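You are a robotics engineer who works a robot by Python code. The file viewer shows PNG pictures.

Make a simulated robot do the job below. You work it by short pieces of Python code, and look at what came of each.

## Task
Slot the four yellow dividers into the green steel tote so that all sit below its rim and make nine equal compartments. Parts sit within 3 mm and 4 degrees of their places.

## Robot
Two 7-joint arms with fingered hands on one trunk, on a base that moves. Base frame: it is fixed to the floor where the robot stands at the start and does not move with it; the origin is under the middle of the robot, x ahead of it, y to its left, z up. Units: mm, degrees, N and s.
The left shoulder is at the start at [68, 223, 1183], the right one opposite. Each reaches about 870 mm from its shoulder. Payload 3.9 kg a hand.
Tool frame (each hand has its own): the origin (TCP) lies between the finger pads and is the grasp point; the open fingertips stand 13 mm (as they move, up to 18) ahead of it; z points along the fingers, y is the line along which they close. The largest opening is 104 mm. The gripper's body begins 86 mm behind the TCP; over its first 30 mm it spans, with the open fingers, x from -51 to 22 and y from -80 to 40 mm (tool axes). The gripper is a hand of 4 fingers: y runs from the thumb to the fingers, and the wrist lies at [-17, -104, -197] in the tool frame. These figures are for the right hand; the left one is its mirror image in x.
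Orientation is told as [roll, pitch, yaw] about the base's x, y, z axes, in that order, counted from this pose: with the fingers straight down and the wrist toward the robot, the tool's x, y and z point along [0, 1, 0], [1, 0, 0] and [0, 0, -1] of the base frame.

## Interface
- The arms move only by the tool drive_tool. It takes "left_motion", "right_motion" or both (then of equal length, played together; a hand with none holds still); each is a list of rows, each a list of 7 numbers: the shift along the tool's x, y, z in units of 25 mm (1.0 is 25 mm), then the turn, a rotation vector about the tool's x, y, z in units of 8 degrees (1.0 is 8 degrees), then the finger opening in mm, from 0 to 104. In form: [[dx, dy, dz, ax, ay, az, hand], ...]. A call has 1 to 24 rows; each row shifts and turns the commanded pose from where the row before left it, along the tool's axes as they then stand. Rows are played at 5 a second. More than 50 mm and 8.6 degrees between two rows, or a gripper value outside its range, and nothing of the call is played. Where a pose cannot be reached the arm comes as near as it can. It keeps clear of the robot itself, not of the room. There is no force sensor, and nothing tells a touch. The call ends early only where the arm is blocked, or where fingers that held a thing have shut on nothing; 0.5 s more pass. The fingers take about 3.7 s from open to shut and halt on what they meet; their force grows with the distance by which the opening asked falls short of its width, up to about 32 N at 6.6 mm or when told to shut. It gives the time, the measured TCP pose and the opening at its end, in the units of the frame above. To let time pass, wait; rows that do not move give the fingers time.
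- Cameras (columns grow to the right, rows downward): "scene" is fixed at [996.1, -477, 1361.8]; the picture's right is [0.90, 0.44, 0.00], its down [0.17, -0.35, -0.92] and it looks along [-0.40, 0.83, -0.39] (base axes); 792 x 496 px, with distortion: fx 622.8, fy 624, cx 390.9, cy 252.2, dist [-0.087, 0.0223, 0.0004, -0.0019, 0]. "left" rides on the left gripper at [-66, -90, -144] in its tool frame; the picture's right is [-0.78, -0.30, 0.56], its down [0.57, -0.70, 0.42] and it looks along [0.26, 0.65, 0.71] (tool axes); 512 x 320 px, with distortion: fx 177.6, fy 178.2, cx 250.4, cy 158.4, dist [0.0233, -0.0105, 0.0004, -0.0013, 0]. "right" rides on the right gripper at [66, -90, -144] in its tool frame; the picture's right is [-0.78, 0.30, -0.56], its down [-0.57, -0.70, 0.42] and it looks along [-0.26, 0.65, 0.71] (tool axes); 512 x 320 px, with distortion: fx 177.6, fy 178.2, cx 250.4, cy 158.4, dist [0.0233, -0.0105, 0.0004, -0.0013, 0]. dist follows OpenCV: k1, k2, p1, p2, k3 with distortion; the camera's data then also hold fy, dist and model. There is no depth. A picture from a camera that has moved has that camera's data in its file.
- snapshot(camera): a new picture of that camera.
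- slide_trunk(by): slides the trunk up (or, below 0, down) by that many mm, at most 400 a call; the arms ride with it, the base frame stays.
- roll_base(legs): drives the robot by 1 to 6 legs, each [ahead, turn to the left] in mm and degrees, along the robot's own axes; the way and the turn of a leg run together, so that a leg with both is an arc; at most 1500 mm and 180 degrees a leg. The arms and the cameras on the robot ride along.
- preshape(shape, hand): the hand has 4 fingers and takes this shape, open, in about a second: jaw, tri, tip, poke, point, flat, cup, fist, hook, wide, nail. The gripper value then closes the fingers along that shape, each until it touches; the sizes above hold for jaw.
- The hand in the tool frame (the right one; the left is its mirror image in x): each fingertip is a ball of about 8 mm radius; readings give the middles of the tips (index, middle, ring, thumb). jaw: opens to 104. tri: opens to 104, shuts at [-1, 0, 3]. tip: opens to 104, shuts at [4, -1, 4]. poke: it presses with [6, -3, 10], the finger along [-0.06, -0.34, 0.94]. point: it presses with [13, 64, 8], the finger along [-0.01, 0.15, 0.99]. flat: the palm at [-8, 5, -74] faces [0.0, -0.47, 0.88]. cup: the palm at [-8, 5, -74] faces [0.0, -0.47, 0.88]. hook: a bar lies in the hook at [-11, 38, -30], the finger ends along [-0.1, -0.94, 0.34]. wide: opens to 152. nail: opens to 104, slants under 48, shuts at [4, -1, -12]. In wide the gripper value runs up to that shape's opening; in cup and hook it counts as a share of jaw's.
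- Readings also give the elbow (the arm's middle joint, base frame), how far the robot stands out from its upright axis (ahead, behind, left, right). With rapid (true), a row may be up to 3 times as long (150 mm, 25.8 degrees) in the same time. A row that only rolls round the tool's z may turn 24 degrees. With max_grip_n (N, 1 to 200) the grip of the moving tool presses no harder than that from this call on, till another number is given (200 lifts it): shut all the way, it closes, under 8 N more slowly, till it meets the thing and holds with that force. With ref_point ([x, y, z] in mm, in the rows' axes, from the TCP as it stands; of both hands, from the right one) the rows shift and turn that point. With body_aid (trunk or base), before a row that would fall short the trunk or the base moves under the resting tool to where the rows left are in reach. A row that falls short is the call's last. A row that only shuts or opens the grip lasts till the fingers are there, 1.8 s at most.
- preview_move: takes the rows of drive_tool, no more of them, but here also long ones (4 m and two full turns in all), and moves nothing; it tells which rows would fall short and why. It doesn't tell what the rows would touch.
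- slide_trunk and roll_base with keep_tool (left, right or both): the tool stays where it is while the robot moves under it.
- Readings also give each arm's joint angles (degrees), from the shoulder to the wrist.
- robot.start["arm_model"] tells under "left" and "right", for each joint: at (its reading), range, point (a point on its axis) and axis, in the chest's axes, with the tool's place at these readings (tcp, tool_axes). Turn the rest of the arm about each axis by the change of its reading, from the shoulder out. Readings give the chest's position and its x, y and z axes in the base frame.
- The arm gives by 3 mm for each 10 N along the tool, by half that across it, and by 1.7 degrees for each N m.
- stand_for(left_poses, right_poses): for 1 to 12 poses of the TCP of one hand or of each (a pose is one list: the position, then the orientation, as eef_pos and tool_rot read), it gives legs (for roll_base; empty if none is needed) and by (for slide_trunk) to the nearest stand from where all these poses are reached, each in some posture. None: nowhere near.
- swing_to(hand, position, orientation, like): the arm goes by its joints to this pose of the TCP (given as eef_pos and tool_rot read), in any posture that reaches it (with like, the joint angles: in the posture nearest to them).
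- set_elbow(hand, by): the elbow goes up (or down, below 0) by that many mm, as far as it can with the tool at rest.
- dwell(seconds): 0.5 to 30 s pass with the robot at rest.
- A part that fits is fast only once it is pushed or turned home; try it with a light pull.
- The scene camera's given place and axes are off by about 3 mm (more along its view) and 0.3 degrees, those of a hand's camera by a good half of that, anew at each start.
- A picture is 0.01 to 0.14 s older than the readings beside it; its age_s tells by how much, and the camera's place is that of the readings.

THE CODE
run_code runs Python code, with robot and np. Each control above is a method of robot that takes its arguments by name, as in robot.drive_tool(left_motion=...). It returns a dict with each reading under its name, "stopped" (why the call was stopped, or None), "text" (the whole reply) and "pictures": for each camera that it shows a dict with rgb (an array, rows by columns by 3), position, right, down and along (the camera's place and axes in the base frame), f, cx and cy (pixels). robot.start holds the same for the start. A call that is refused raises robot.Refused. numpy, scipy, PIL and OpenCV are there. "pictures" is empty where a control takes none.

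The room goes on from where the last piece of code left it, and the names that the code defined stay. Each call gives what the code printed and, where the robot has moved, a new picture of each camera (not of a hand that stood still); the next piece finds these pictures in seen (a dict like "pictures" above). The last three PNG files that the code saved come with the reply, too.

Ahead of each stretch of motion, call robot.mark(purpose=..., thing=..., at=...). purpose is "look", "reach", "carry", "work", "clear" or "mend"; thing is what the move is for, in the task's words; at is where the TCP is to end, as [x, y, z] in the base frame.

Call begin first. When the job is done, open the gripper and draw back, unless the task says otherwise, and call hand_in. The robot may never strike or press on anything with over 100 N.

Request:
begin()

```text
The code runs in /workdir/runs/start0.
t: 0.0
left_eef_pos: [494.5, 348.9, 1116.3]
left_tool_rot: [0.0, 0.0, 0.0]
left_grip_width: 103.5
left_shape: jaw
left_fingertips: [[-12.4, 59.3, 3.2], [11.0, 59.8, 3.3], [35.4, 59.5, -0.7], [-0.3, -59.5, 1.4]]
left_joint angles: [-6.2, 92.6, 25.1, 129.8, 80.8, -74.4, 41.0]
left_elbow: [87.7, 512.5, 1205.3]
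right_eef_pos: [612.1, -67.5, 1104.8]
right_tool_rot: [0.0, 0.0, 0.0]
right_grip_width: 103.5
right_shape: jaw
right_fingertips: [[12.0, 58.9, 3.4], [-11.3, 59.4, 3.7], [-35.7, 58.8, -0.3], [0.4, -60.3, 0.7]]
right_joint angles: [77.9, 52.1, -48.6, 91.4, -118.7, 87.5, -129.9]
right_elbow: [339.7, -369.3, 1209.6]
trunk travel left (down, up): [-636.0, 304.0]
robot x, y, heading: [0.3, 2.3, 0.2]
stands out: [691.0, 235.0, 582.0, 445.0]
chest position: [-0.0, -0.6, 1181.3]
chest axes: [[1.0, 0.0, -0.0002], [0.0, 1.0, -0.0001], [0.0002, 0.0001, 1.0]]
at 0 s; pictures: scene, right, left
```

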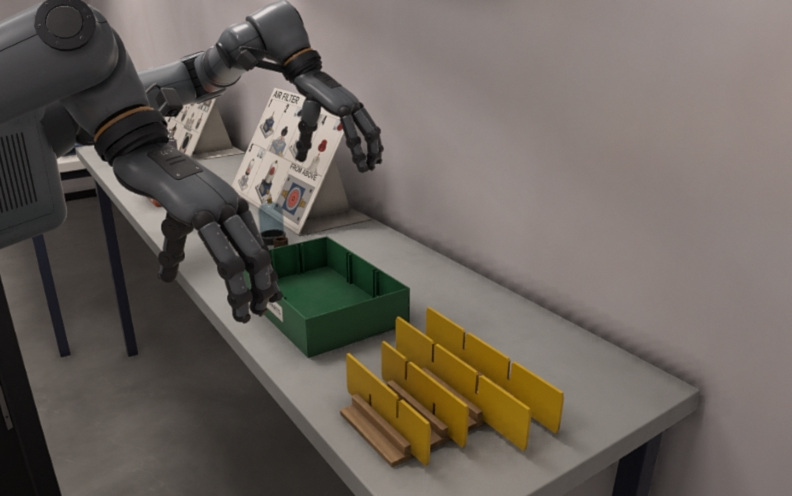

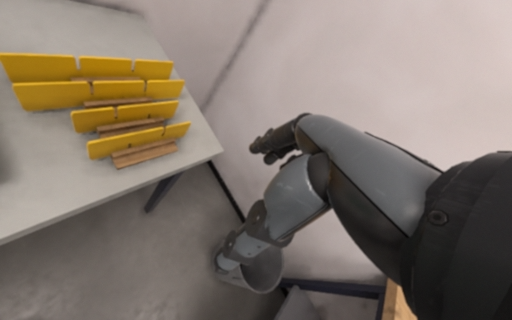

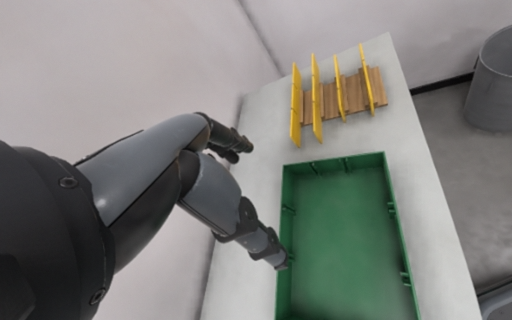

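```python
import numpy as np, cv2, json
from PIL import Image
S=robot.start
print(S.keys())
for k,p in S['pictures'].items():
    print(k,{a:(b if a!='rgb' else b.shape) for a,b in p.items()})
print(S['arm_model'])
def crop(p,box,sc,name):
    im=Image.fromarray(p['rgb']).crop(box)
    im=im.resize((im.width*sc,im.height*sc),Image.BICUBIC); im.save(name)
P0=S['pictures']
crop(P0['scene'],(320,290,590,480),5,'a.png')
crop(P0['scene'],(230,210,430,370),6,'b.png')
crop(P0['left'],(250,20,450,320),4,'c.png')
```

```text
dict_keys(['stopped', 'text', 't', 'left_eef_pos', 'left_tool_rot', 'left_grip_width', 'left_shape', 'left_fingertips', 'left_joint angles', 'left_elbow', 'right_eef_pos', 'right_tool_rot', 'right_grip_width', 'right_shape', 'right_fingertips', 'right_joint angles', 'right_elbow', 'trunk travel left (down, up)', 'robot x, y, heading', 'stands out', 'chest position', 'chest axes', 'pictures', 'arm_model'])
scene {'position': array([ 996.1, -477. , 1361.8]), 'right': array([0.9001, 0.4357, 0.    ]), 'down': array([ 0.1703, -0.3519, -0.9204]), 'along': array([-0.4011,  0.8285, -0.3909]), 'f': 622.8, 'cx': 390.9, 'cy': 252.2, 'fy': 624.0, 'dist': array([-0.087 ,  0.0223,  0.0004, -0.0019,  0.    ]), 'model': 'radial', 'age_s': 0.045, 'rgb': (496, 792, 3)}
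right {'position': array([ 523.1,   -2. , 1247.2]), 'right': array([ 0.2964, -0.7755,  0.5575]), 'down': array([-0.7018, -0.5727, -0.4236]), 'along': array([ 0.6478, -0.2656, -0.714 ]), 'f': 177.6, 'cx': 250.4, 'cy': 158.4, 'fy': 178.2, 'dist': array([ 0.0233, -0.0105,  0.0004, -0.0013,  0.    ]), 'model': 'radial', 'age_s': 0.036, 'rgb': (320, 512, 3)}
left {'position': array([ 406.2,  284.5, 1261.4]), 'right': array([-0.2967, -0.7756, -0.5572]), 'down': array([-0.7024,  0.5726, -0.4229]), 'along': array([ 0.647 ,  0.2659, -0.7146]), 'f': 177.6, 'cx': 250.4, 'cy': 158.4, 'fy': 178.2, 'dist': array([ 0.0233, -0.0105,  0.0004, -0.0013,  0.    ]), 'model': 'radial', 'age_s': 0.023, 'rgb': (320, 512, 3)}
{'left': {'at': [-6.22, 92.62, 25.14, 129.83, 80.76, -74.36, 40.96], 'range': [[-66.0, 170.0], [-23.0, 147.0], [-147.0, 147.0], [2.0, 144.0], [-164.0, 164.0], [-115.0, 115.0], [-172.0, 172.0]], 'point': [[69.8, 153.4, 0.1], [67.6, 222.9, 0.2], [65.2, 309.5, 4.3], [87.8, 511.9, 23.7], [186.2, 466.1, 55.2], [390.6, 366.2, 131.0], [423.7, 366.2, 87.1]], 'axis': [[0.0001, -0.9553, -0.2956], [0.9941, 0.032, -0.1033], [0.0272, -0.9985, -0.0472], [0.3276, 0.0535, -0.9433], [-0.7428, 0.6317, -0.2221], [-0.5238, -0.7548, -0.3949], [-0.6019, -0.0001, 0.7986]], 'slides': [False, False, False, False, False, False, False], 'tcp': [495.1, 349.4, -65.5], 'tool_axes': [[0.0004, 1.0, 0.0004], [1.0, -0.0004, 0.0001], [0.0001, 0.0004, -1.0]]}, 'right': {'at': [77.93, 52.08, -48.59, 91.39, -118.69, 87.45, -129.88], 'range': [[-66.0, 170.0], [-23.0, 147.0], [-147.0, 147.0], [2.0, 144.0], [-164.0, 164.0], [-115.0, 115.0], [-172.0, 172.0]], 'point': [[69.8, -153.6, 0.1], [89.9, -218.4, 15.6], [159.5, -270.2, 16.0], [338.4, -368.6, 27.5], [421.4, -302.2, 66.2], [508.4, -85.1, 118.9], [541.5, -85.1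, 75.0]], 'axis': [[-0.0001, -0.9554, 0.2954], [-0.209, -0.2889, -0.9343], [0.8021, -0.5972, 0.0052], [-0.2133, -0.2783, 0.9365], [0.5381, 0.7666, 0.3503], [-0.613, 0.6412, -0.4617], [0.6019, 0.0004, -0.7986]], 'slides': [False, False, False, False, False, False, False], 'tcp': [612.9, -68.2, -77.6], 'tool_axes': [[-0.0003, 1.0, 0.0003], [1.0, 0.0003, 0.0001], [0.0001, 0.0003, -1.0]]}}
at 0 s; pictures: a.png, b.png, c.png
```

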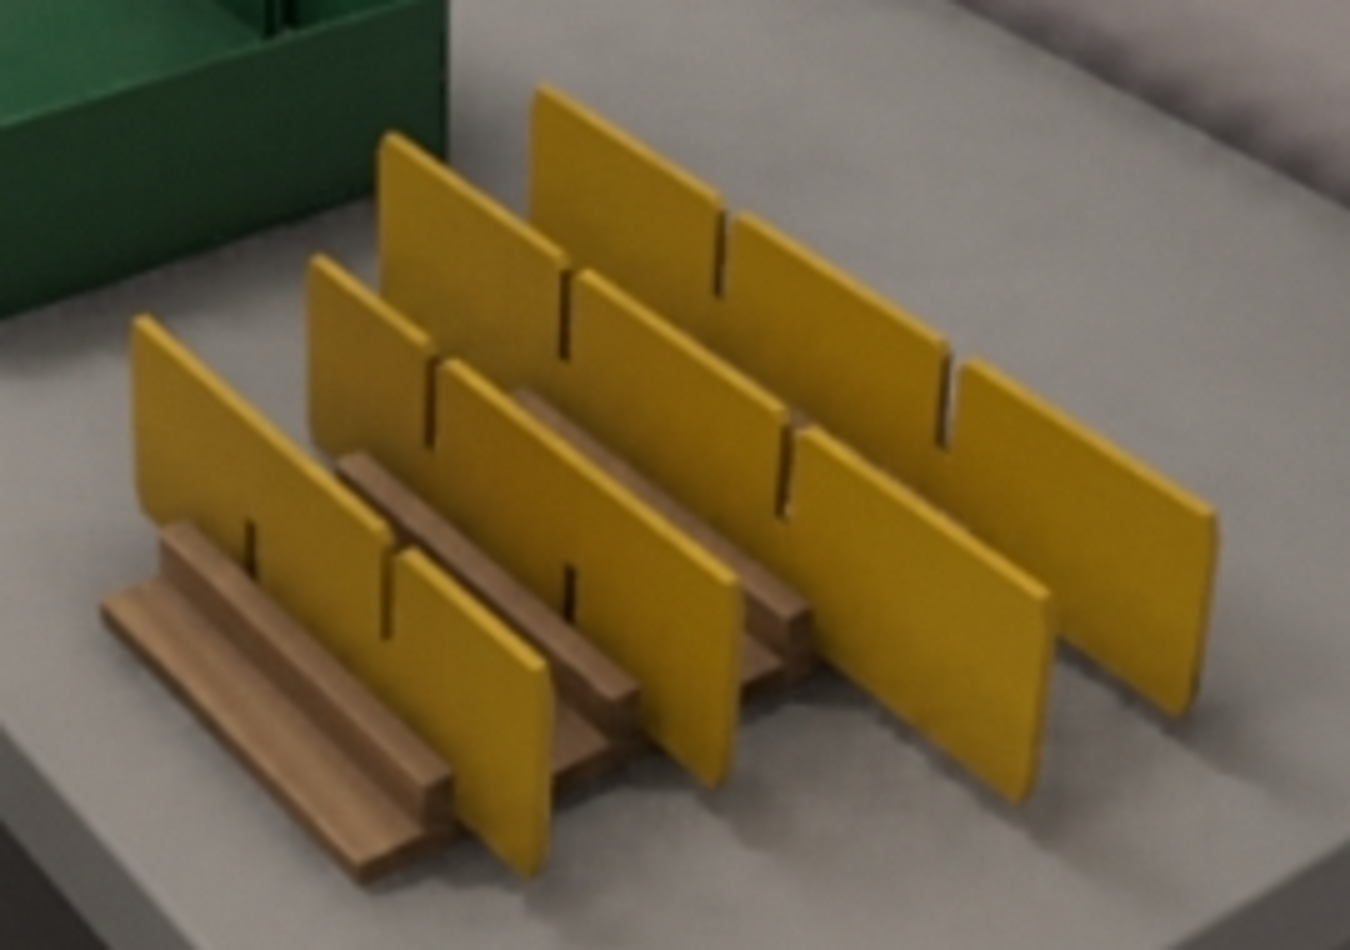

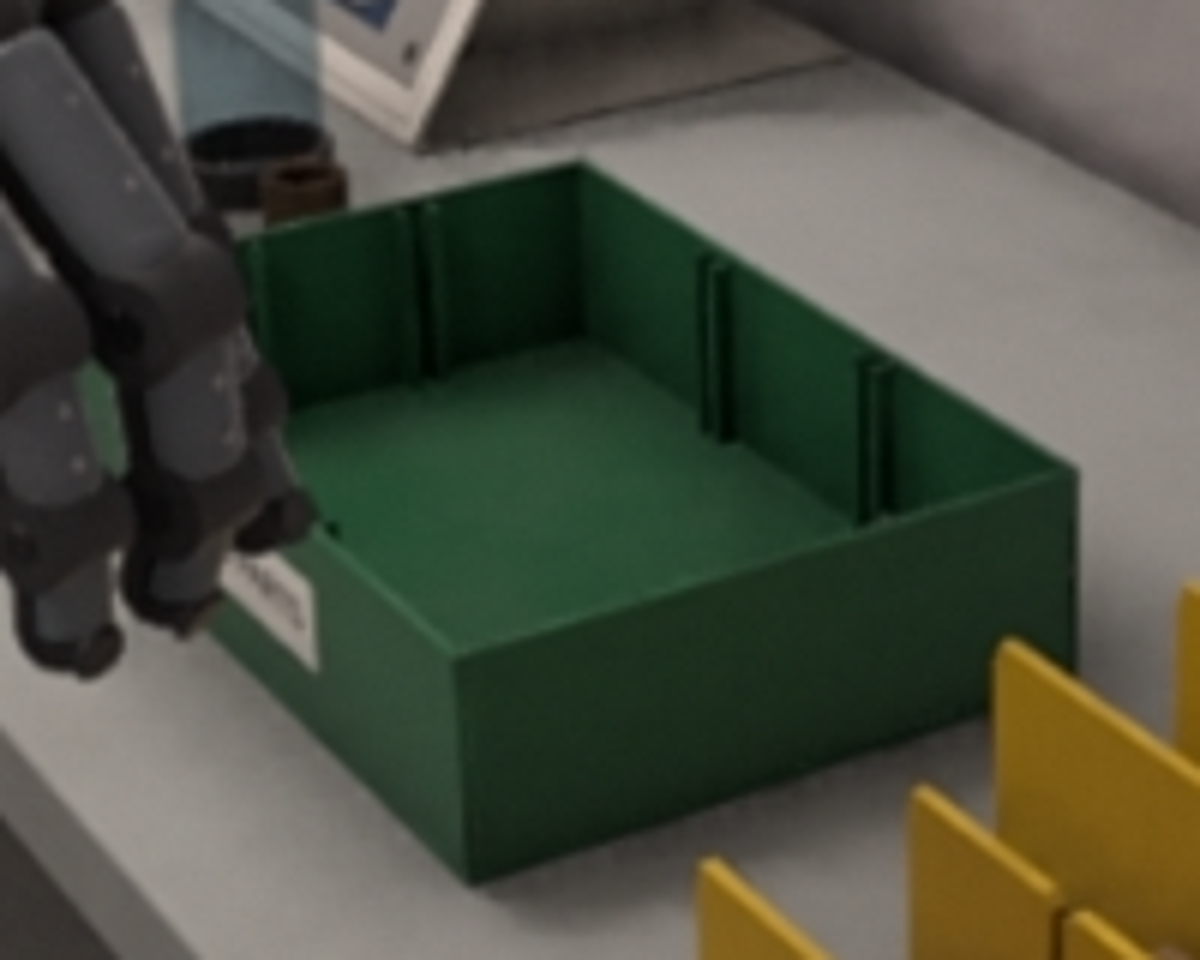

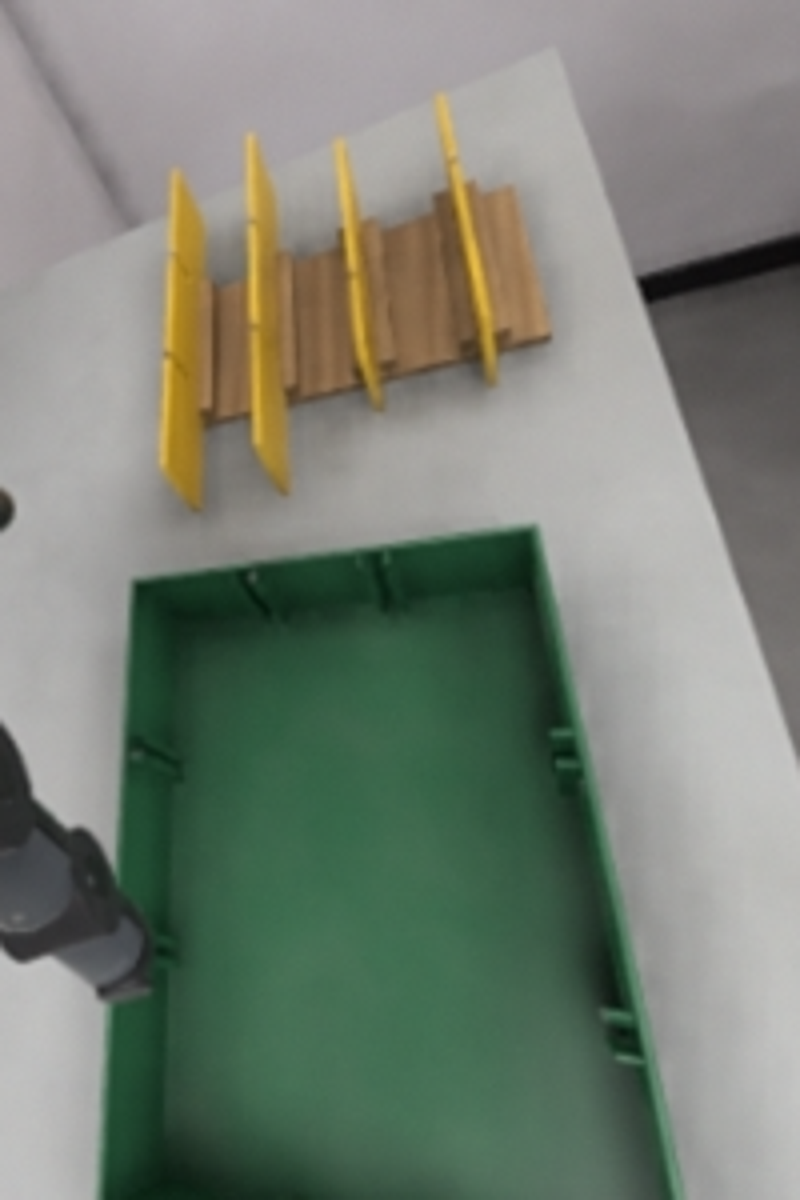

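```python
crop(P0['right'],(0,40,220,180),6,'a.png')
crop(P0['left'],(280,30,400,160),9,'b.png')
s=robot.snapshot(camera='scene'); print(s.keys()); 
p=s['pictures']['scene']; print(np.abs(p['rgb'].astype(float)-P0['scene']['rgb']).mean())
print(s['text'])
```

```text
dict_keys(['stopped', 'text', 'taken', 'pictures'])
0.7995877796785055
taken
at 0 s; pictures: a.png, b.png
```

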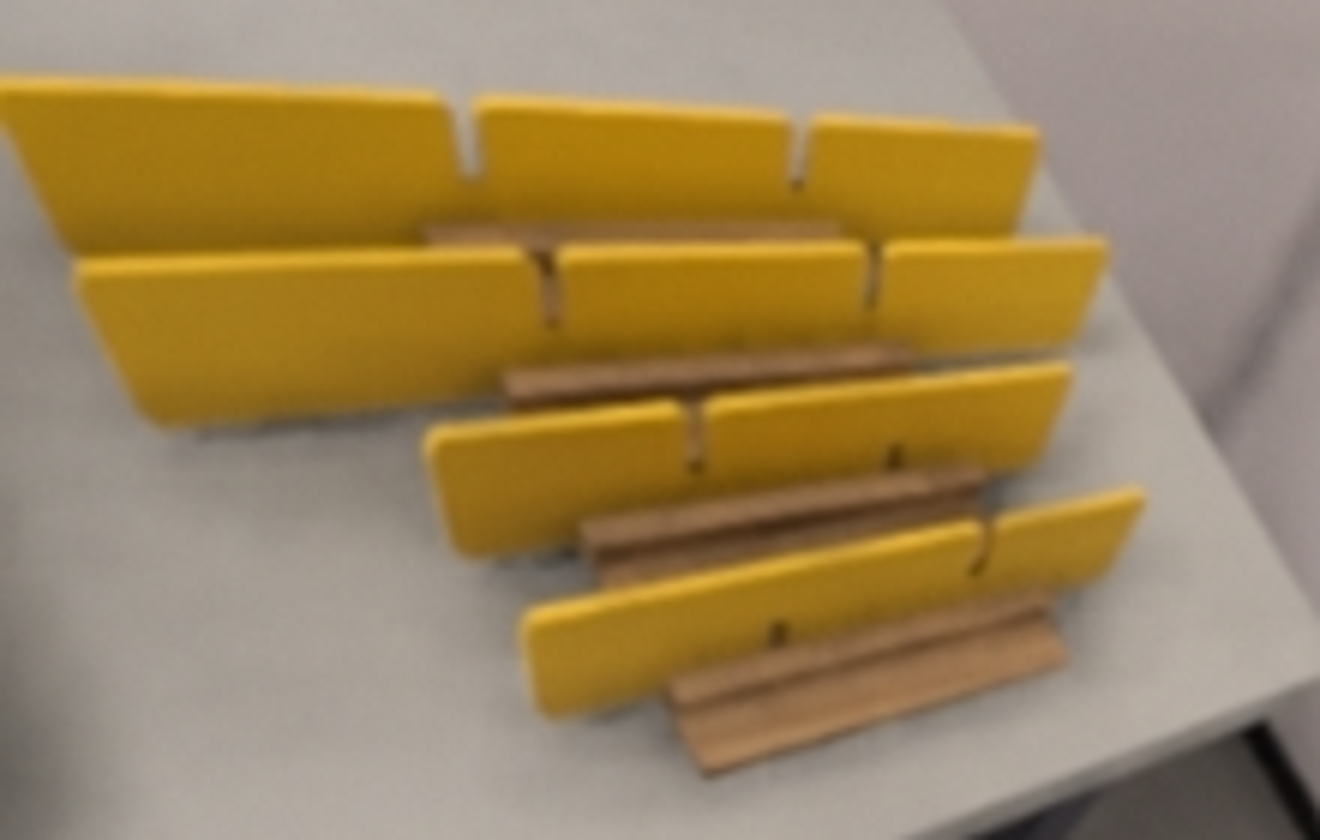

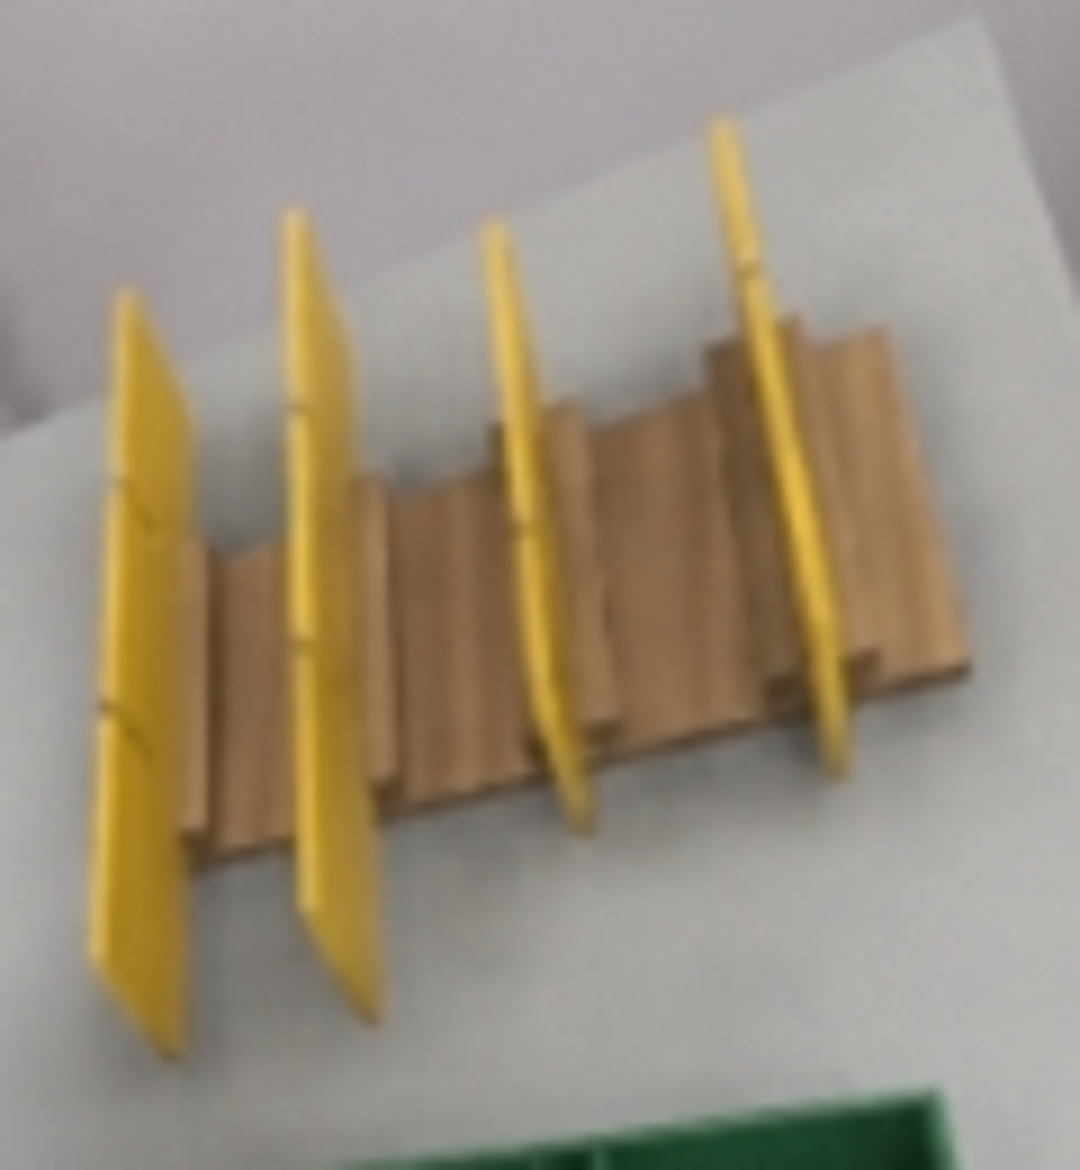

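```python
from scipy.spatial.transform import Rotation as Rot, Slerp
from scipy.optimize import least_squares
from scipy import ndimage as ndi
np.set_printoptions(precision=2,suppress=True,linewidth=160)
def camR(p):
    R=np.array([p['right'],p['down'],p['along']],float)
    u,s,vt=np.linalg.svd(R); return u@vt
def proj(p,X):
    X=np.atleast_2d(np.array(X,float)); c=(X-p['position'])@camR(p).T
    x=c[:,0]/c[:,2]; y=c[:,1]/c[:,2]; k1,k2,p1,p2,k3=p['dist']; r2=x*x+y*y
    r2c=np.minimum(r2,4.0)
    d=1+k1*r2c+k2*r2c**2+k3*r2c**3
    xd=x*d+2*p1*x*y+p2*(r2+2*x*x); yd=y*d+p1*(r2+2*y*y)+2*p2*x*y
    return np.stack([p['f']*xd+p['cx'],p['fy']*yd+p['cy']],1)
def ray(p,uv):
    K=np.array([[p['f'],0,p['cx']],[0,p['fy'],p['cy']],[0,0,1]])
    n=cv2.undistortPointsIter(np.array(uv,float).reshape(-1,1,2),K,np.array(p['dist']),None,None,(3,100,1e-9)).reshape(-1,2) if hasattr(cv2,'undistortPointsIter') else cv2.undistortPoints(np.array(uv,float).reshape(-1,1,2),K,np.array(p['dist'])).reshape(-1,2)
    d=np.c_[n,np.ones(len(n))]@camR(p); d/=np.linalg.norm(d,axis=1)[:,None]
    return d[0] if len(d)==1 else d
def tri(obs):
    A=np.zeros((3,3));b=np.zeros(3)
    for p,uv in obs:
        d=ray(p,uv);M=np.eye(3)-np.outer(d,d);A+=M;b+=M@p['position']
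    X=np.linalg.solve(A,b)
    return X,[ (proj(p,X)[0]-uv).round(1).tolist() for p,uv in obs]
def onz(p,uv,z):
    d=ray(p,uv);return p['position']+d*(z-p['position'][2])/d[2]
def un(x,y,box,sc): return np.array([box[0]+(x+.5)/sc-.5,box[1]+(y+.5)/sc-.5])
sa=lambda x,y:(P0['scene'],un(x,y,(320,290),5))
sb=lambda x,y:(P0['scene'],un(x,y,(230,210),6))
ra=lambda x,y:(P0['right'],un(x,y,(0,40),6))
lb=lambda x,y:(P0['left'],un(x,y,(280,30),9))
lc=lambda x,y:(P0['left'],un(x,y,(250,20),4))
for n,o in dict(L4a=[sa(540,87),lb(97,958)],L4b=[sa(1213,512),ra(1037,127),lb(125,290)],
 L3a=[sa(388,134),ra(78,262),lb(305,905)],L3b=[sa(1045,595),ra(1107,240),lb(293,210)],
 S2a=[sa(316,257),ra(428,432),lb(540,700)],S2b=[sa(735,578),ra(1070,363),lb(493,222)],
 S1a=[sa(140,318),ra(525,612),lb(825,625)],S1b=[sa(541,663),ra(1142,490),lb(722,120)],
 L3bot=[sa(1020,803),lb(350,340)],S1bot=[sa(530,878),ra(1100,582)],L3abot=[ra(160,428),lb(372,1022)],
 T1=[sb(458,660),lc(538,526)],T2=[sb(1078,470),lc(133,581)]).items():
    print(n,*tri(o))
```

```text
L4a [688.51 290.89 924.72] [[1.9, -1.4], [1.4, 0.5]]
L4b [915.88 161.76 927.53] [[2.1, -3.7], [0.8, 1.8], [0.2, 0.6]]
L3a [660.39 244.83 927.5 ] [[2.2, -3.0], [2.9, 2.1], [1.0, 1.0]]
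L3b [888.21 113.28 927.57] [[2.7, -3.6], [0.6, 1.6], [0.5, 0.5]]
S2a [671.25 175.45 926.11] [[2.1, -2.8], [2.4, 1.6], [0.8, 1.0]]
S2b [822.03  88.39 927.33] [[2.6, -3.0], [0.7, 1.6], [0.4, 0.5]]
S1a [643.57 127.59 925.81] [[2.1, -2.5], [2.2, 1.9], [0.3, 0.9]]
S1b [793.83  40.48 927.45] [[2.5, -2.8], [0.9, 1.2], [0.4, 0.8]]
L3bot [889.7  107.12 870.47] [[2.9, -2.1], [1.4, 0.3]]
S1bot [792.68  38.83 865.27] [[1.7, -1.3], [0.2, 1.0]]
L3abot [659.16 244.92 872.51] [[0.4, -1.1], [0.7, 0.4]]
T1 [543.24 180.54 921.44] [[1.2, -0.3], [1.2, 0.2]]
T2 [634.92 341.76 921.85] [[1.5, -1.0], [1.2, 0.4]]
at 0 s; pictures: none, as the robot has not moved
```

```python
U=np.array([np.cos(np.radians(-30)),np.sin(np.radians(-30)),0]);V=np.array([-U[1],U[0],0]);Z=np.array([0,0,1.])
UV=np.array([U,V,Z])
uvz=lambda X:np.array(X)@UV.T
xyz=lambda a:np.array(a,float)@UV
print('corner near', *(lambda r:(uvz(r[0]),r[1]))(tri([(P0['right'],(223,151)),lc(553,47)])))
print('corner far', *(lambda r:(uvz(r[0]),r[1]))(tri([(P0['right'],(143,14)),(P0['scene'],(699,390)),(P0['left'],(244,95))])))
for uv in [(372,495),(240,342),(160,250),(80,149),(699,390),(500,495),(380,222)]:
    print(uv,uvz(onz(P0['scene'],uv,855)))
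for uv in [(132,355),(64,356)]: print('leg',uvz(onz(P0['scene'],uv,0)))
# floor maps
def topmap(p,z,ur,vr,res):
    uu,vv=np.meshgrid(np.arange(*ur,res),np.arange(vr[1],vr[0],-res))
    X=xyz(np.c_[uu.ravel(),vv.ravel(),np.full(uu.size,z)])
    c=(X-p['position'])@camR(p).T
    q=proj(p,X); bad=(c[:,2]<1)|(np.hypot(c[:,0],c[:,1])>1.9*c[:,2]); q[bad]=-10
    return cv2.remap(p['rgb'],q[:,0].reshape(uu.shape).astype('f4'),q[:,1].reshape(uu.shape).astype('f4'),cv2.INTER_CUBIC)
ims=[topmap(P0[k],0,(-800,2000),(-1400,1400),5) for k in ['scene','left','right']]
for im in ims:
    cv2.circle(im,(160,280),47,(255,0,0),1); cv2.circle(im,(240,280),47,(0,255,0),1)
Image.fromarray(np.hstack(ims)).save('a.png')
crop(P0['left'],(0,0,512,320),3,'b.png');crop(P0['scene'],(0,0,792,496),2,'c.png')
```

```text
corner near [754.7  364.45 862.71] [[0.2, -0.7], [0.7, 0.4]]
corner far [759.83 843.35 857.93] [[-0.3, 2.7], [2.7, -4.0], [0.1, -0.4]]
(372, 495) [663.19 357.5  855.  ]
(240, 342) [277.74 359.24 855.  ]
(160, 250) [-171.13  356.95  855.  ]
(80, 149) [-1274.     370.36   855.  ]
(699, 390) [761.01 835.61 855.  ]
(500, 495) [742.93 472.87 855.  ]
(380, 222) [-50.46 835.72 855.  ]
leg [-1259.32   413.14     0.  ]
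leg [-1405.86   173.27     0.  ]
at 0 s; pictures: a.png, b.png, c.png
```

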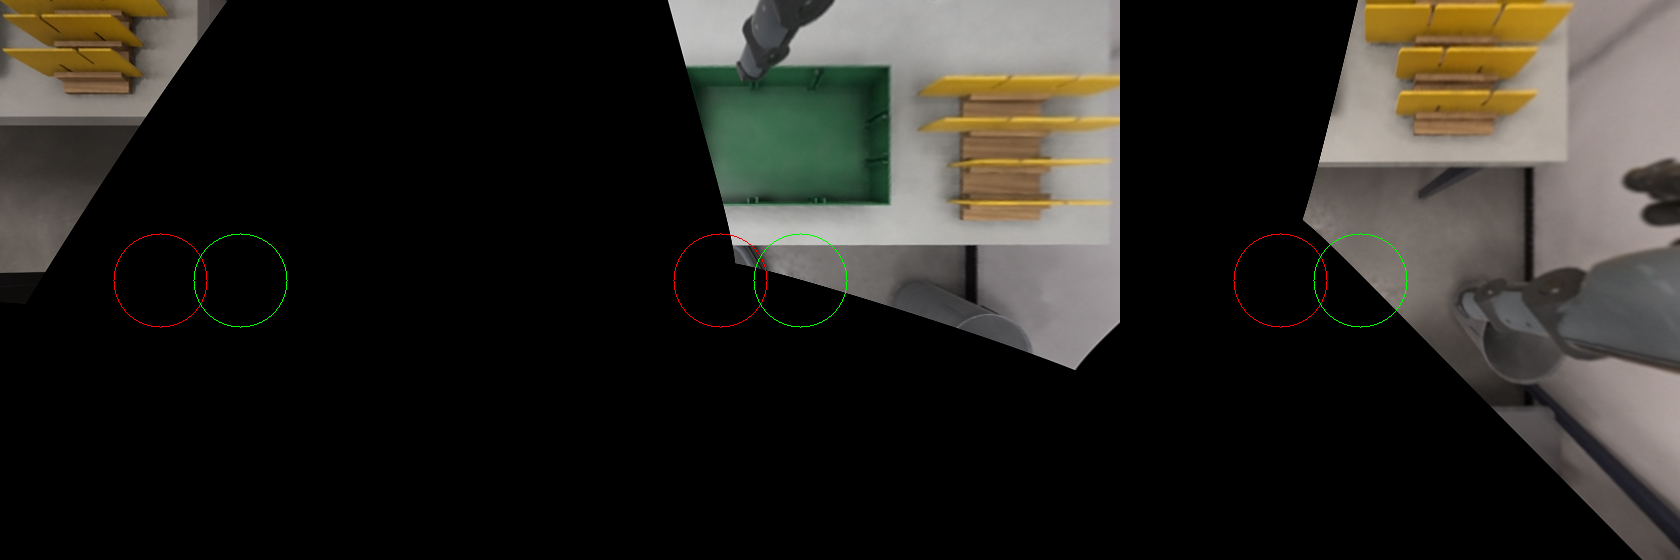

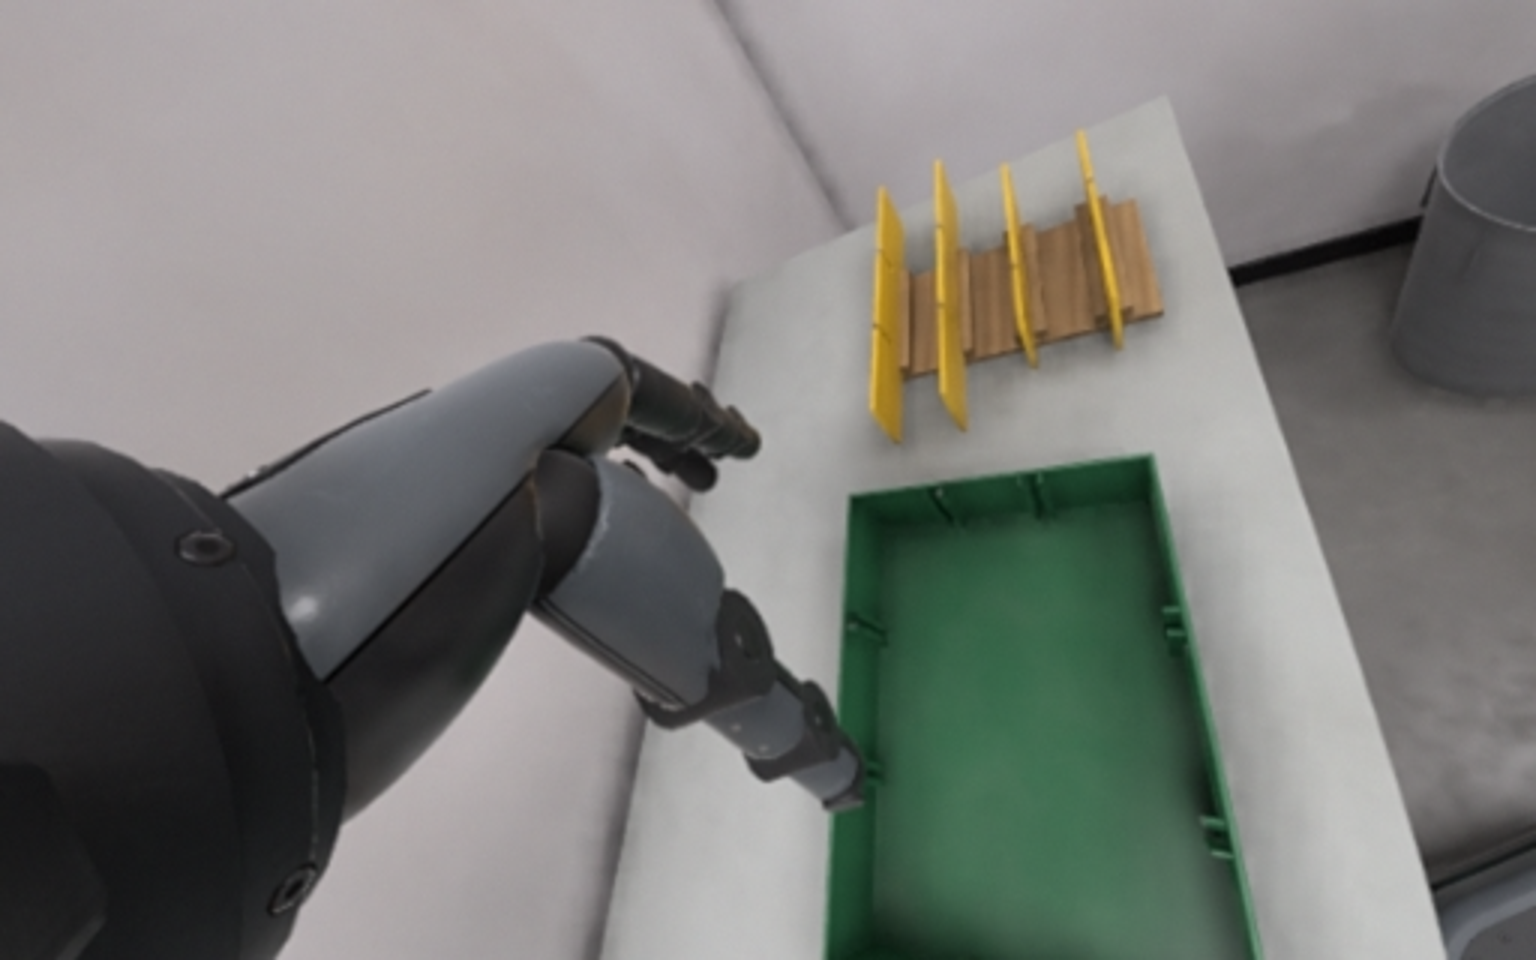

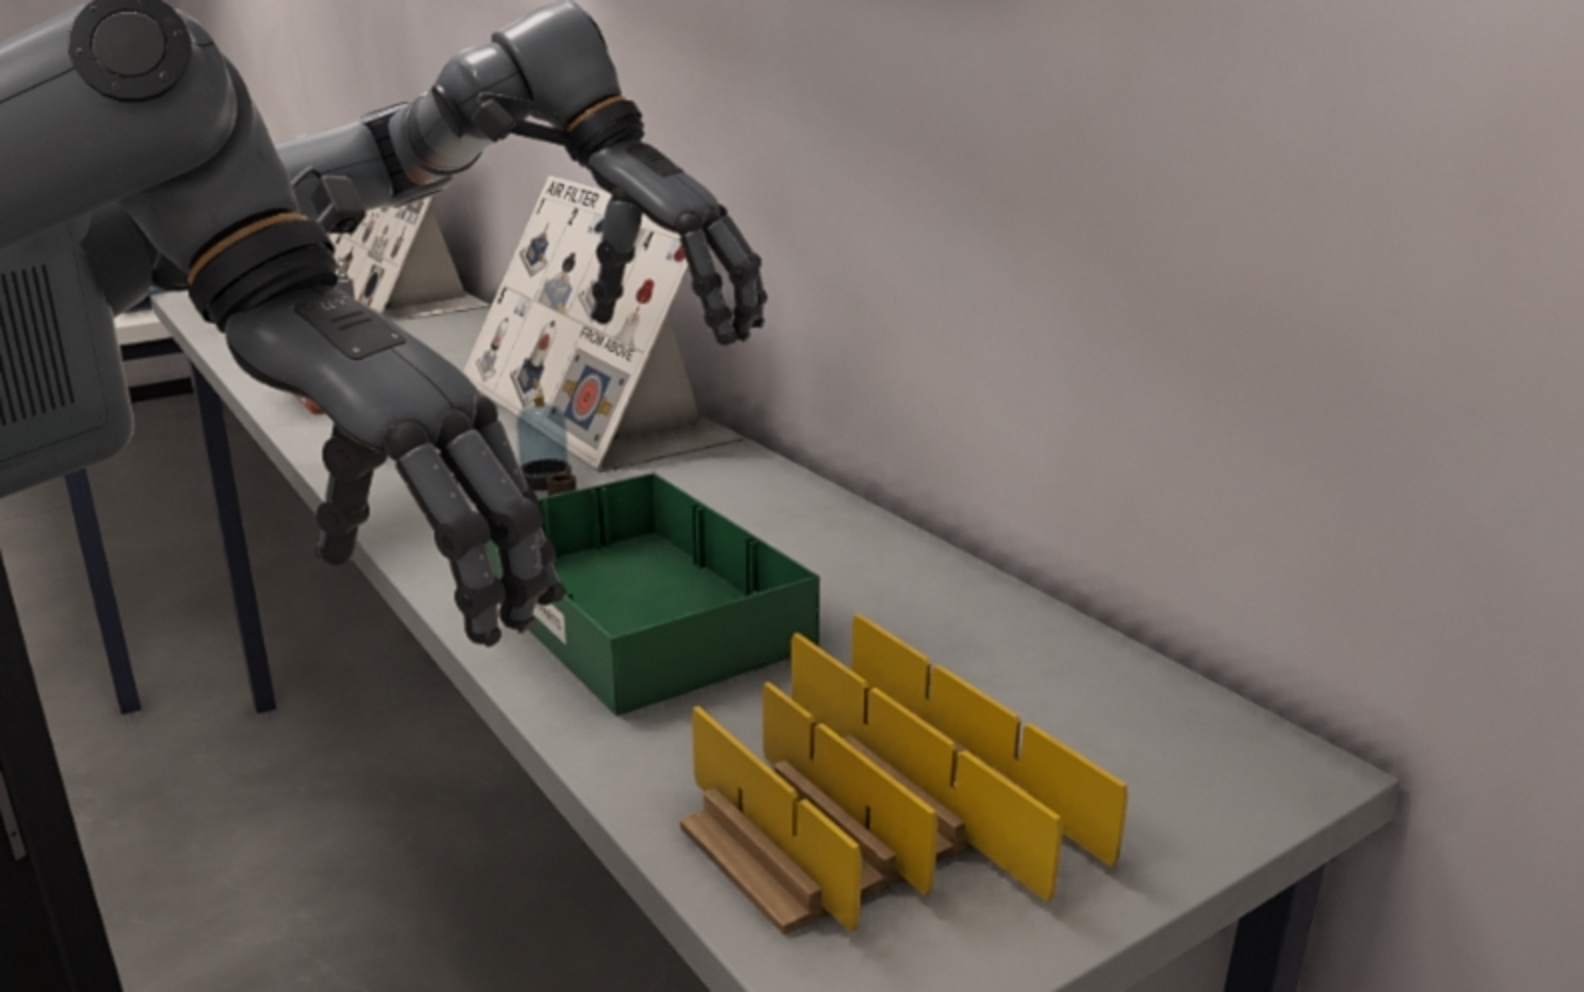

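```python
src=r'''
import numpy as np, cv2
from scipy.spatial.transform import Rotation as Rot
from scipy.optimize import least_squares
from scipy import ndimage as ndi
R0=np.array([[0,1,0],[1,0,0],[0,0,-1.]]).T
def toolR(rpy): return Rot.from_euler('xyz',rpy,degrees=True).as_matrix()@R0
def rpyof(R): return Rot.from_matrix(R@R0.T).as_euler('xyz',degrees=True)
def rv(a): return Rot.from_rotvec(np.radians(a)).as_matrix()
# PAR: name -> values ; PRI: name -> (mean, sigma)
def addpar(n,v,s): PAR[n]=np.array(v,float); PRI[n]=(np.array(v,float),np.array(s,float)*np.ones(len(v)))
def cam(view,P=None):
    P=P or PAR; p=view['p']; q=dict(p); R=view['R'].T; t=p['position'].copy()
    if view.get('nz'):
        n=P[view['nz']]; D=rv(n[3:]); c=view['tcp']; t=c+D@(t-c)+n[:3]; R=D@R
    if view.get('base'):
        b=P[view['base']]; D=rv([0,0,b[2]]); c=np.array([600,250,0.]); t=c+D@(t-c)+np.array([b[0],b[1],0]); R=D@R
    c=P['cam_'+view['cam']]; t=t+R@c[:3]; R=R@rv(c[3:])
    q['position']=t; q['right'],q['down'],q['along']=R.T
    q['cx']=p['cx']+P['pix'][0]; q['cy']=p['cy']+P['pix'][0]
    return q
def objpose(n,P=None):
    P=P or PAR; a=P[n]; return UV.T@rv(a[3:])@OBJ[n]['R'], xyz(a[:3])
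def divdims(k,P):
    d=P['div']; return (d[0],d[2],d[3],d[4]) if k=='L' else (d[1],d[2],d[3],d[5])
def boxes(n,P=None):
    P=P or PAR; k=OBJ[n]['kind']
    if k=='T':
        L,W,H=P['tote']; t=2.5
        return [((-L/2,-W/2,-H),(L/2,-W/2+t,0)),((-L/2,W/2-t,-H),(L/2,W/2,0)),((-L/2,-W/2,-H),(-L/2+t,W/2,0)),((L/2-t,-W/2,-H),(L/2,W/2,0)),((-L/2,-W/2,-H),(L/2,W/2,-H+t))]
    L,H,T,p=divdims(k,P); return [((-L/2,-T/2,-H/2),(L/2,T/2,H/2))]
def edges(n,P=None):
    P=P or PAR; o=OBJ[n]; k=o['kind']; E=[]
    if k=='T':
        L,W,H=P['tote']; c=[(-L/2,-W/2),(L/2,-W/2),(L/2,W/2),(-L/2,W/2)]
        for i in range(4):
            a,b=c[i],c[(i+1)%4]
            E+=[[(*a,0),(*b,0)],[(*a,-H),(*b,-H)],[(*a,0),(*a,-H)]]
    else:
        L,H,T,p=divdims(k,P)
        for y in(-T/2,T/2):
            for z in(-H/2,H/2):
                for a,b in[(-L/2+4,-p/2-6),(-p/2+6,p/2-6),(p/2+6,L/2-4)]: E.append([(a,y,z),(b,y,z)])
            for x in(-L/2,L/2): E.append([(x,y,-H/2+8),(x,y,H/2-8)])
    R,t=objpose(n,P); return np.array(E,float)@R.T+t
def hit(n,o,D):
    R,t=objpose(n); o=(o-t)@R; D=D@R; best=np.full(len(D),np.inf)
    for lo,hi in boxes(n):
        with np.errstate(all='ignore'):
            a=(np.array(lo)-o)/D; b=(np.array(hi)-o)/D
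        t0=np.minimum(a,b).max(1); t1=np.maximum(a,b).min(1)
        best=np.where((t0<=t1)&(t0>0),np.minimum(best,t0),best)
    return best
def samp(im,q): return np.stack([ndi.map_coordinates(im[...,c],[q[...,1],q[...,0]],order=1,mode='nearest') for c in range(3)],-1)
isY=lambda c:(c[...,0]>60)&(c[...,2]<0.52*c[...,0])&(c[...,1]-c[...,2]>0.3*c[...,0])&(c[...,0]>c[...,1])
isG=lambda c:(c[...,1]>1.18*c[...,0])&(c[...,1]>c[...,2])
def measure(view,rng=3.0):
    q=cam(view); im=view['p']['rgb'].astype(float); h,w=im.shape[:2]; M={}
    for n in view['objs']:
        if n in view.get('skip',()): continue
        E=edges(n); k=OBJ[n]['kind']; out=[]
        for i,(a,b) in enumerate(E):
            if k=='T' and i%3==1 and view['cam']!='scene' and False: continue
            ts=np.linspace(0,1,200); X=a+(b-a)*ts[:,None]; c=(X-q['position'])@camR(q).T
            ok=(c[:,2]>20)&(np.hypot(c[:,0],c[:,1])<1.8*c[:,2])
            if ok.sum()<5: continue
            ts=ts[ok]; x=proj(q,X[ok]); s=np.r_[0,np.cumsum(np.linalg.norm(np.diff(x,axis=0),axis=1))]
            m=2.5 if k=='T' else 1.0
            if s[-1]<2*m+1: continue
            ts=np.interp(np.arange(m,s[-1]-m,2.5),s,ts); X=a+(b-a)*ts[:,None]; x=proj(q,X)
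            tg=proj(q,X+(b-a)*1e-3)-x; tg/=np.linalg.norm(tg,axis=1)[:,None]; nr=np.c_[-tg[:,1],tg[:,0]]
            rr=lambda y:np.atleast_2d(ray(q,y))
            hp=np.isfinite(hit(n,q['position'],rr(x+.08*nr))); hm=np.isfinite(hit(n,q['position'],rr(x-.08*nr)))
            ok=(hp!=hm)&(x[:,0]>5)&(x[:,0]<w-6)&(x[:,1]>5)&(x[:,1]<h-6)
            nr[hp]*=-1; dist=np.linalg.norm(X-q['position'],axis=1)
            for m2 in view['objs']:
                if m2==n: continue
                for off in(-2.5,0,2.5):
                    hh=hit(m2,q['position'],rr(x+off*nr))
                    ok&=~(hh<dist) if OBJ[m2]['kind']=='T' else ~np.isfinite(hh)
            ss=np.arange(-rng-3,rng+3.01,.25)
            for j in np.where(ok)[0]:
                pr=samp(im,x[j]+ss[:,None]*nr[j])
                f=-pr[:,0] if k=='T' else (pr[:,0]+pr[:,1])/2-pr[:,2]
                g=-ndi.gaussian_filter1d(f,2,order=1); g[np.abs(ss)>rng]=-1e9; b0=g.argmax()
                if abs(ss[b0])>rng-.2: continue
                W_=7; ci,co=pr[b0-W_],pr[b0+W_]; fi,fo=f[b0-W_],f[b0+W_]
                if k=='T':
                    if not isG(pr[b0-10]) or co[0]<85 or abs(co[0]-co[2])>25 or fi-fo<30: continue
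                else:
                    if not isY(ci) or isY(pr[b0+10]) or fi-fo<35: continue
                al=np.clip((f[b0-W_:b0+W_+1]-fo)/(fi-fo),0,1); s0=ss[b0-W_]+.25*(al.sum()-.5*(al[0]+al[-1]))
                out.append([i,ts[j],*(x[j]+s0*nr[j]),*nr[j]])
        if out: M[n]=np.array(out)
    view['M']=M
def vres(view,P,raw=False,cache=None):
    q=cam(view,P); r={}
    for n,m in view['M'].items():
        if cache is not None and n in cache: E=cache[n]
        else:
            E=edges(n,P)
            if cache is not None: cache[n]=E
        i=m[:,0].astype(int); X=E[i,0]+(E[i,1]-E[i,0])*m[:,1:2]
        e=((proj(q,X)-m[:,2:4])*m[:,4:6]).sum(1)+P['bias_'+('scene' if view['cam']=='scene' else 'hand')][int(OBJ[n]['kind']=='T')]
        if raw: r[n]=e; continue
        cnt=np.bincount(i)[i]; sg=np.sqrt(.15**2+cnt*.07**2)
        if OBJ[n]['kind']=='T': sg=sg*np.where(i%3==1,3,1)
        e=np.sign(e)*.4*np.sqrt(np.log1p((e/.4)**2))
        r[n]=e/sg
    if raw: return r
    out=list(r.values())
    for (n,loc,uv,sg) in view.get('pts',[]):
        R,t=objpose(n,P); out.append((proj(q,R@np.array(loc(P))+t)[0]-uv)/sg)
    return np.concatenate(out) if out else np.zeros(0)
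def deps(v): return set(['cam_'+v['cam'],'pix','div','tote','bias_scene','bias_hand',v.get('nz'),v.get('base')])|set(v['objs'])
def solve(views,free,iters=6):
    free=list(free); off=np.r_[0,np.cumsum([len(PAR[n]) for n in free])]; N=off[-1]
    for it in range(iters):
        H=np.zeros((N,N)); g=np.zeros(N)
        for k,n in enumerate(free):
            sl=slice(off[k],off[k+1]); w=1/PRI[n][1]**2; H[sl,sl]+=np.diag(w); g[sl]+=w*(PAR[n]-PRI[n][0])
        for v in views:
            base={}; r=vres(v,PAR,cache=base); d=deps(v); cols=[];J=[]
            if len(r)==0: continue
            for k,n in enumerate(free):
                if n not in d: continue
                for j in range(len(PAR[n])):
                    P=dict(PAR); P[n]=PAR[n].copy(); P[n][j]+=1e-3
                    c={} if n in('div','tote') else {a:b for a,b in base.items() if a!=n}
                    J.append((vres(v,P,cache=c)-r)/1e-3); cols.append(off[k]+j)
            if not cols: continue
            J=np.array(J); H[np.ix_(cols,cols)]+=J@J.T; g[cols]+=J@r
        dx=-np.linalg.solve(H,g)*(0.5 if it<iters-2 else 0.7)
        for k,n in enumerate(free): PAR[n]=PAR[n]+dx[off[k]:off[k+1]]
    sd=np.sqrt(np.diag(np.linalg.inv(H)))
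    return {n:sd[off[k]:off[k+1]] for k,n in enumerate(free)}
def outline(n):
    o=OBJ[n];k=o['kind'];Ls=[]
    if k=='T':
        L,W,H=PAR['tote']
        for z in(0,-H): Ls.append([(-L/2,-W/2,z),(L/2,-W/2,z),(L/2,W/2,z),(-L/2,W/2,z),(-L/2,-W/2,z)])
        pl,ps=PAR['div'][4:6]
        for a in(-1,1):
            for b in(-1,1):
                Ls+=[[(a*L/2,b*W/2,0),(a*L/2,b*W/2,-H)],[(a*L/2,b*ps/2,0),(a*(L/2-12),b*ps/2,0)],[(a*pl/2,b*W/2,0),(a*pl/2,b*(W/2-12),0)]]
    else:
        L,H,T,p=divdims(k,PAR)
        for y in(-T/2,T/2):
            Ls.append([(-L/2,y,-H/2),(L/2,y,-H/2),(L/2,y,H/2),(-L/2,y,H/2),(-L/2,y,-H/2)])
            for s,e in zip((-1,1),o['slots']): Ls.append([(s*p/2-3,y,e*H/2),(s*p/2-3,y,0),(s*p/2+3,y,0),(s*p/2+3,y,e*H/2)])
    R,t=objpose(n); return [np.array(l)@R.T+t for l in Ls]
def show(view,box,sc,name,lines=True,pts=True):
    q=cam(view); im=Image.fromarray(view['p']['rgb']).crop(box); im=np.array(im.resize((im.width*sc,im.height*sc),Image.BICUBIC))
    f=lambda x:(((x-box[:2]+.5)*sc-.5)*16).round().astype(np.int32)
    if lines:
      for n in view['objs']:
        for l in outline(n):
            X=np.concatenate([np.linspace(a,b,12) for a,b in zip(l[:-1],l[1:])]); c=(X-q['position'])@camR(q).T
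            ok=(c[:,2]>10)&(np.hypot(c[:,0],c[:,1])<1.9*c[:,2]); x=f(proj(q,X))
            for j in range(len(x)-1):
                if ok[j] and ok[j+1]: cv2.line(im,tuple(map(int,x[j])),tuple(map(int,x[j+1])),(255,0,255),1,cv2.LINE_AA,4)
    if pts:
      for n,m in view.get('M',{}).items():
        for x in f(m[:,2:4]): cv2.circle(im,tuple(map(int,x)),24,(0,255,255),-1,cv2.LINE_AA,4)
    Image.fromarray(im).save(name)
def rectify(view,O,ax,ay,xr,yr,res):
    xx,yy=np.meshgrid(np.arange(xr[0],xr[1],res),np.arange(yr[1],yr[0],-res))
    q=proj(cam(view),O+xx.reshape(-1,1)*ax+yy.reshape(-1,1)*ay)
    return cv2.remap(view['p']['rgb'],q[:,0].reshape(xx.shape).astype('f4'),q[:,1].reshape(xx.shape).astype('f4'),cv2.INTER_CUBIC)
def report(views):
    for v in views: print(v['name'],{n:(len(e),round(float(np.median(np.abs(e))),2)) for n,e in vres(v,PAR,raw=True).items()})
'''
PAR={};PRI={};OBJ={};VIEWS={}
exec(src)
addpar('pix',[-.25],.4);addpar('bias_scene',[0,0],.15);addpar('bias_hand',[0,0],.15)
addpar('cam_scene',[0]*6,[3,3,5,.3,.3,.3])
for h in('left','right'): addpar('cam_'+h,[0]*6,[1.7,1.7,2.8,.17,.17,.17])
addpar('div',[263,175,60,4.5,89,60],[5,5,5,2,.01,.01]);addpar('tote',[272,185,68],10)
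def addobj(n,kind,pos,R=np.eye(3),slots=(1,1),sg=(20,20,20,5,5,5)):
    OBJ[n]=dict(kind=kind,R=np.array(R),slots=slots); addpar(n,[*pos,0,0,0],sg)
addobj('T','T',[244,520,922],sg=(20,20,20,.01,.01,3))
for n,k,v,sl in[('S1','S',432,(-1,1)),('S2','S',487,(1,-1)),('L3','L',542,(1,1)),('L4','L',597,(1,1))]:
    addobj(n,k,[581,v,897],slots=sl,sg=(20,20,20,1.0,.02,1))
def addview(name,camn,p,objs,r=None,base=None):
    v=dict(name=name,cam=camn,p=p,R=camR(p),objs=list(objs),M={})
    if camn!='scene':
        v['nz']='nz_'+name; addpar(v['nz'],[0]*6,[.4,.4,.4,.06,.06,.06]); v['tcp']=np.array(r[camn+'_eef_pos']); v['rot']=np.array(r[camn+'_tool_rot']); v['base']=base
    VIEWS[name]=v; return v
ALL=['T','S1','S2','L3','L4']
for k in P0: addview(k+'0',k,P0[k],ALL,S)
def top(k,s): return lambda P:(s*(divdims(k,P)[0]/2-2),0,P['div'][2]/2)
def tc(a,b,z=0): return lambda P:(a*P['tote'][0]/2,b*P['tote'][1]/2,-z*P['tote'][2])
obs=[('L4',top('L',-1),[sa(540,87),lb(97,958)]),('L4',top('L',1),[sa(1213,512),ra(1037,127),lb(125,290)]),
('L3',top('L',-1),[sa(388,134),ra(78,262),lb(305,905)]),('L3',top('L',1),[sa(1045,595),ra(1107,240),lb(293,210)]),
('S2',top('S',-1),[sa(316,257),ra(428,432),lb(540,700)]),('S2',top('S',1),[sa(735,578),ra(1070,363),lb(493,222)]),
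('S1',top('S',-1),[sa(140,318),ra(525,612),lb(825,625)]),('S1',top('S',1),[sa(541,663),ra(1142,490),lb(722,120)]),
('T',tc(1,-1),[sb(458,660),lc(538,526)]),('T',tc(1,1),[sb(1078,470),lc(133,581)]),('T',tc(-1,1),[sb(582,158)]),('T',tc(1,-1,1),[sb(470,885)])]
for n,loc,os_ in obs:
    for p,uv in os_:
        for v in VIEWS.values():
            if v['p'] is p: v.setdefault('pts',[]).append((n,loc,uv,.7))
vs=list(VIEWS.values())
sd=solve(vs,PAR.keys(),8)
for v in vs: v['pts']=[(a,b,c,2.) for a,b,c,d in v['pts']]
for rng in(3,2):
    for v in vs: measure(v,rng)
    sd=solve(vs,PAR.keys(),8)
for n in PAR: print(n,PAR[n],sd[n])
report(vs)
show(VIEWS['scene0'],(230,220,590,480),4,'a.png');show(VIEWS['left0'],(260,30,440,320),4,'b.png');show(VIEWS['right0'],(0,40,220,180),6,'c.png')
```

```text
pix [-0.39] [0.28]
bias_scene [-0.13  0.11] [0.11 0.13]
bias_hand [-0.18 -0.1 ] [0.08 0.12]
cam_scene [ 1.52 -3.34  0.37  0.17  0.06  0.12] [2.07 2.03 3.6  0.1  0.12 0.12]
cam_left [ 0.04  0.14  1.19 -0.01  0.02  0.41] [1.4  1.48 1.77 0.12 0.13 0.11]
cam_right [ 0.12  0.63  2.16 -0.1  -0.05  0.15] [1.4  1.28 1.81 0.12 0.12 0.12]
div [266.84 176.81  59.71   4.55  89.    60.  ] [1.25 0.88 0.54 0.34 0.01 0.01]
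tote [275.98 183.65  65.98] [1.55 1.05 1.13]
T [239.45 524.25 924.59  -0.    -0.    -0.39] [1.76 1.66 2.3  0.01 0.01 0.13]
S1 [579.99 431.8  899.01   0.19   0.    -0.2 ] [1.67 1.51 2.18 0.16 0.02 0.11]
S2 [579.85 487.67 897.97  -0.1   -0.    -0.3 ] [1.69 1.58 2.22 0.21 0.02 0.12]
L3 [580.02 542.35 898.47  -0.15   0.    -0.24] [1.72 1.69 2.26 0.24 0.02 0.12]
L4 [580.28 597.33 898.28   0.49  -0.    -0.27] [1.76 1.83 2.31 0.28 0.02 0.12]
nz_right0 [ 0.01 -0.03 -0.04  0.02  0.02 -0.01] [0.4  0.4  0.4  0.06 0.06 0.06]
nz_left0 [ 0.01  0.02 -0.01  0.04  0.01 -0.02] [0.4  0.4  0.4  0.06 0.06 0.06]
scene0 {'T': (89, 0.08), 'S1': (44, 0.12), 'S2': (30, 0.14), 'L3': (51, 0.09), 'L4': (86, 0.08)}
right0 {'S1': (54, 0.1), 'S2': (41, 0.17), 'L3': (40, 0.12), 'L4': (68, 0.08)}
left0 {'T': (149, 0.14), 'S1': (42, 0.2), 'S2': (39, 0.25), 'L3': (52, 0.07), 'L4': (58, 0.12)}
at 0 s; pictures: a.png, b.png, c.png
```

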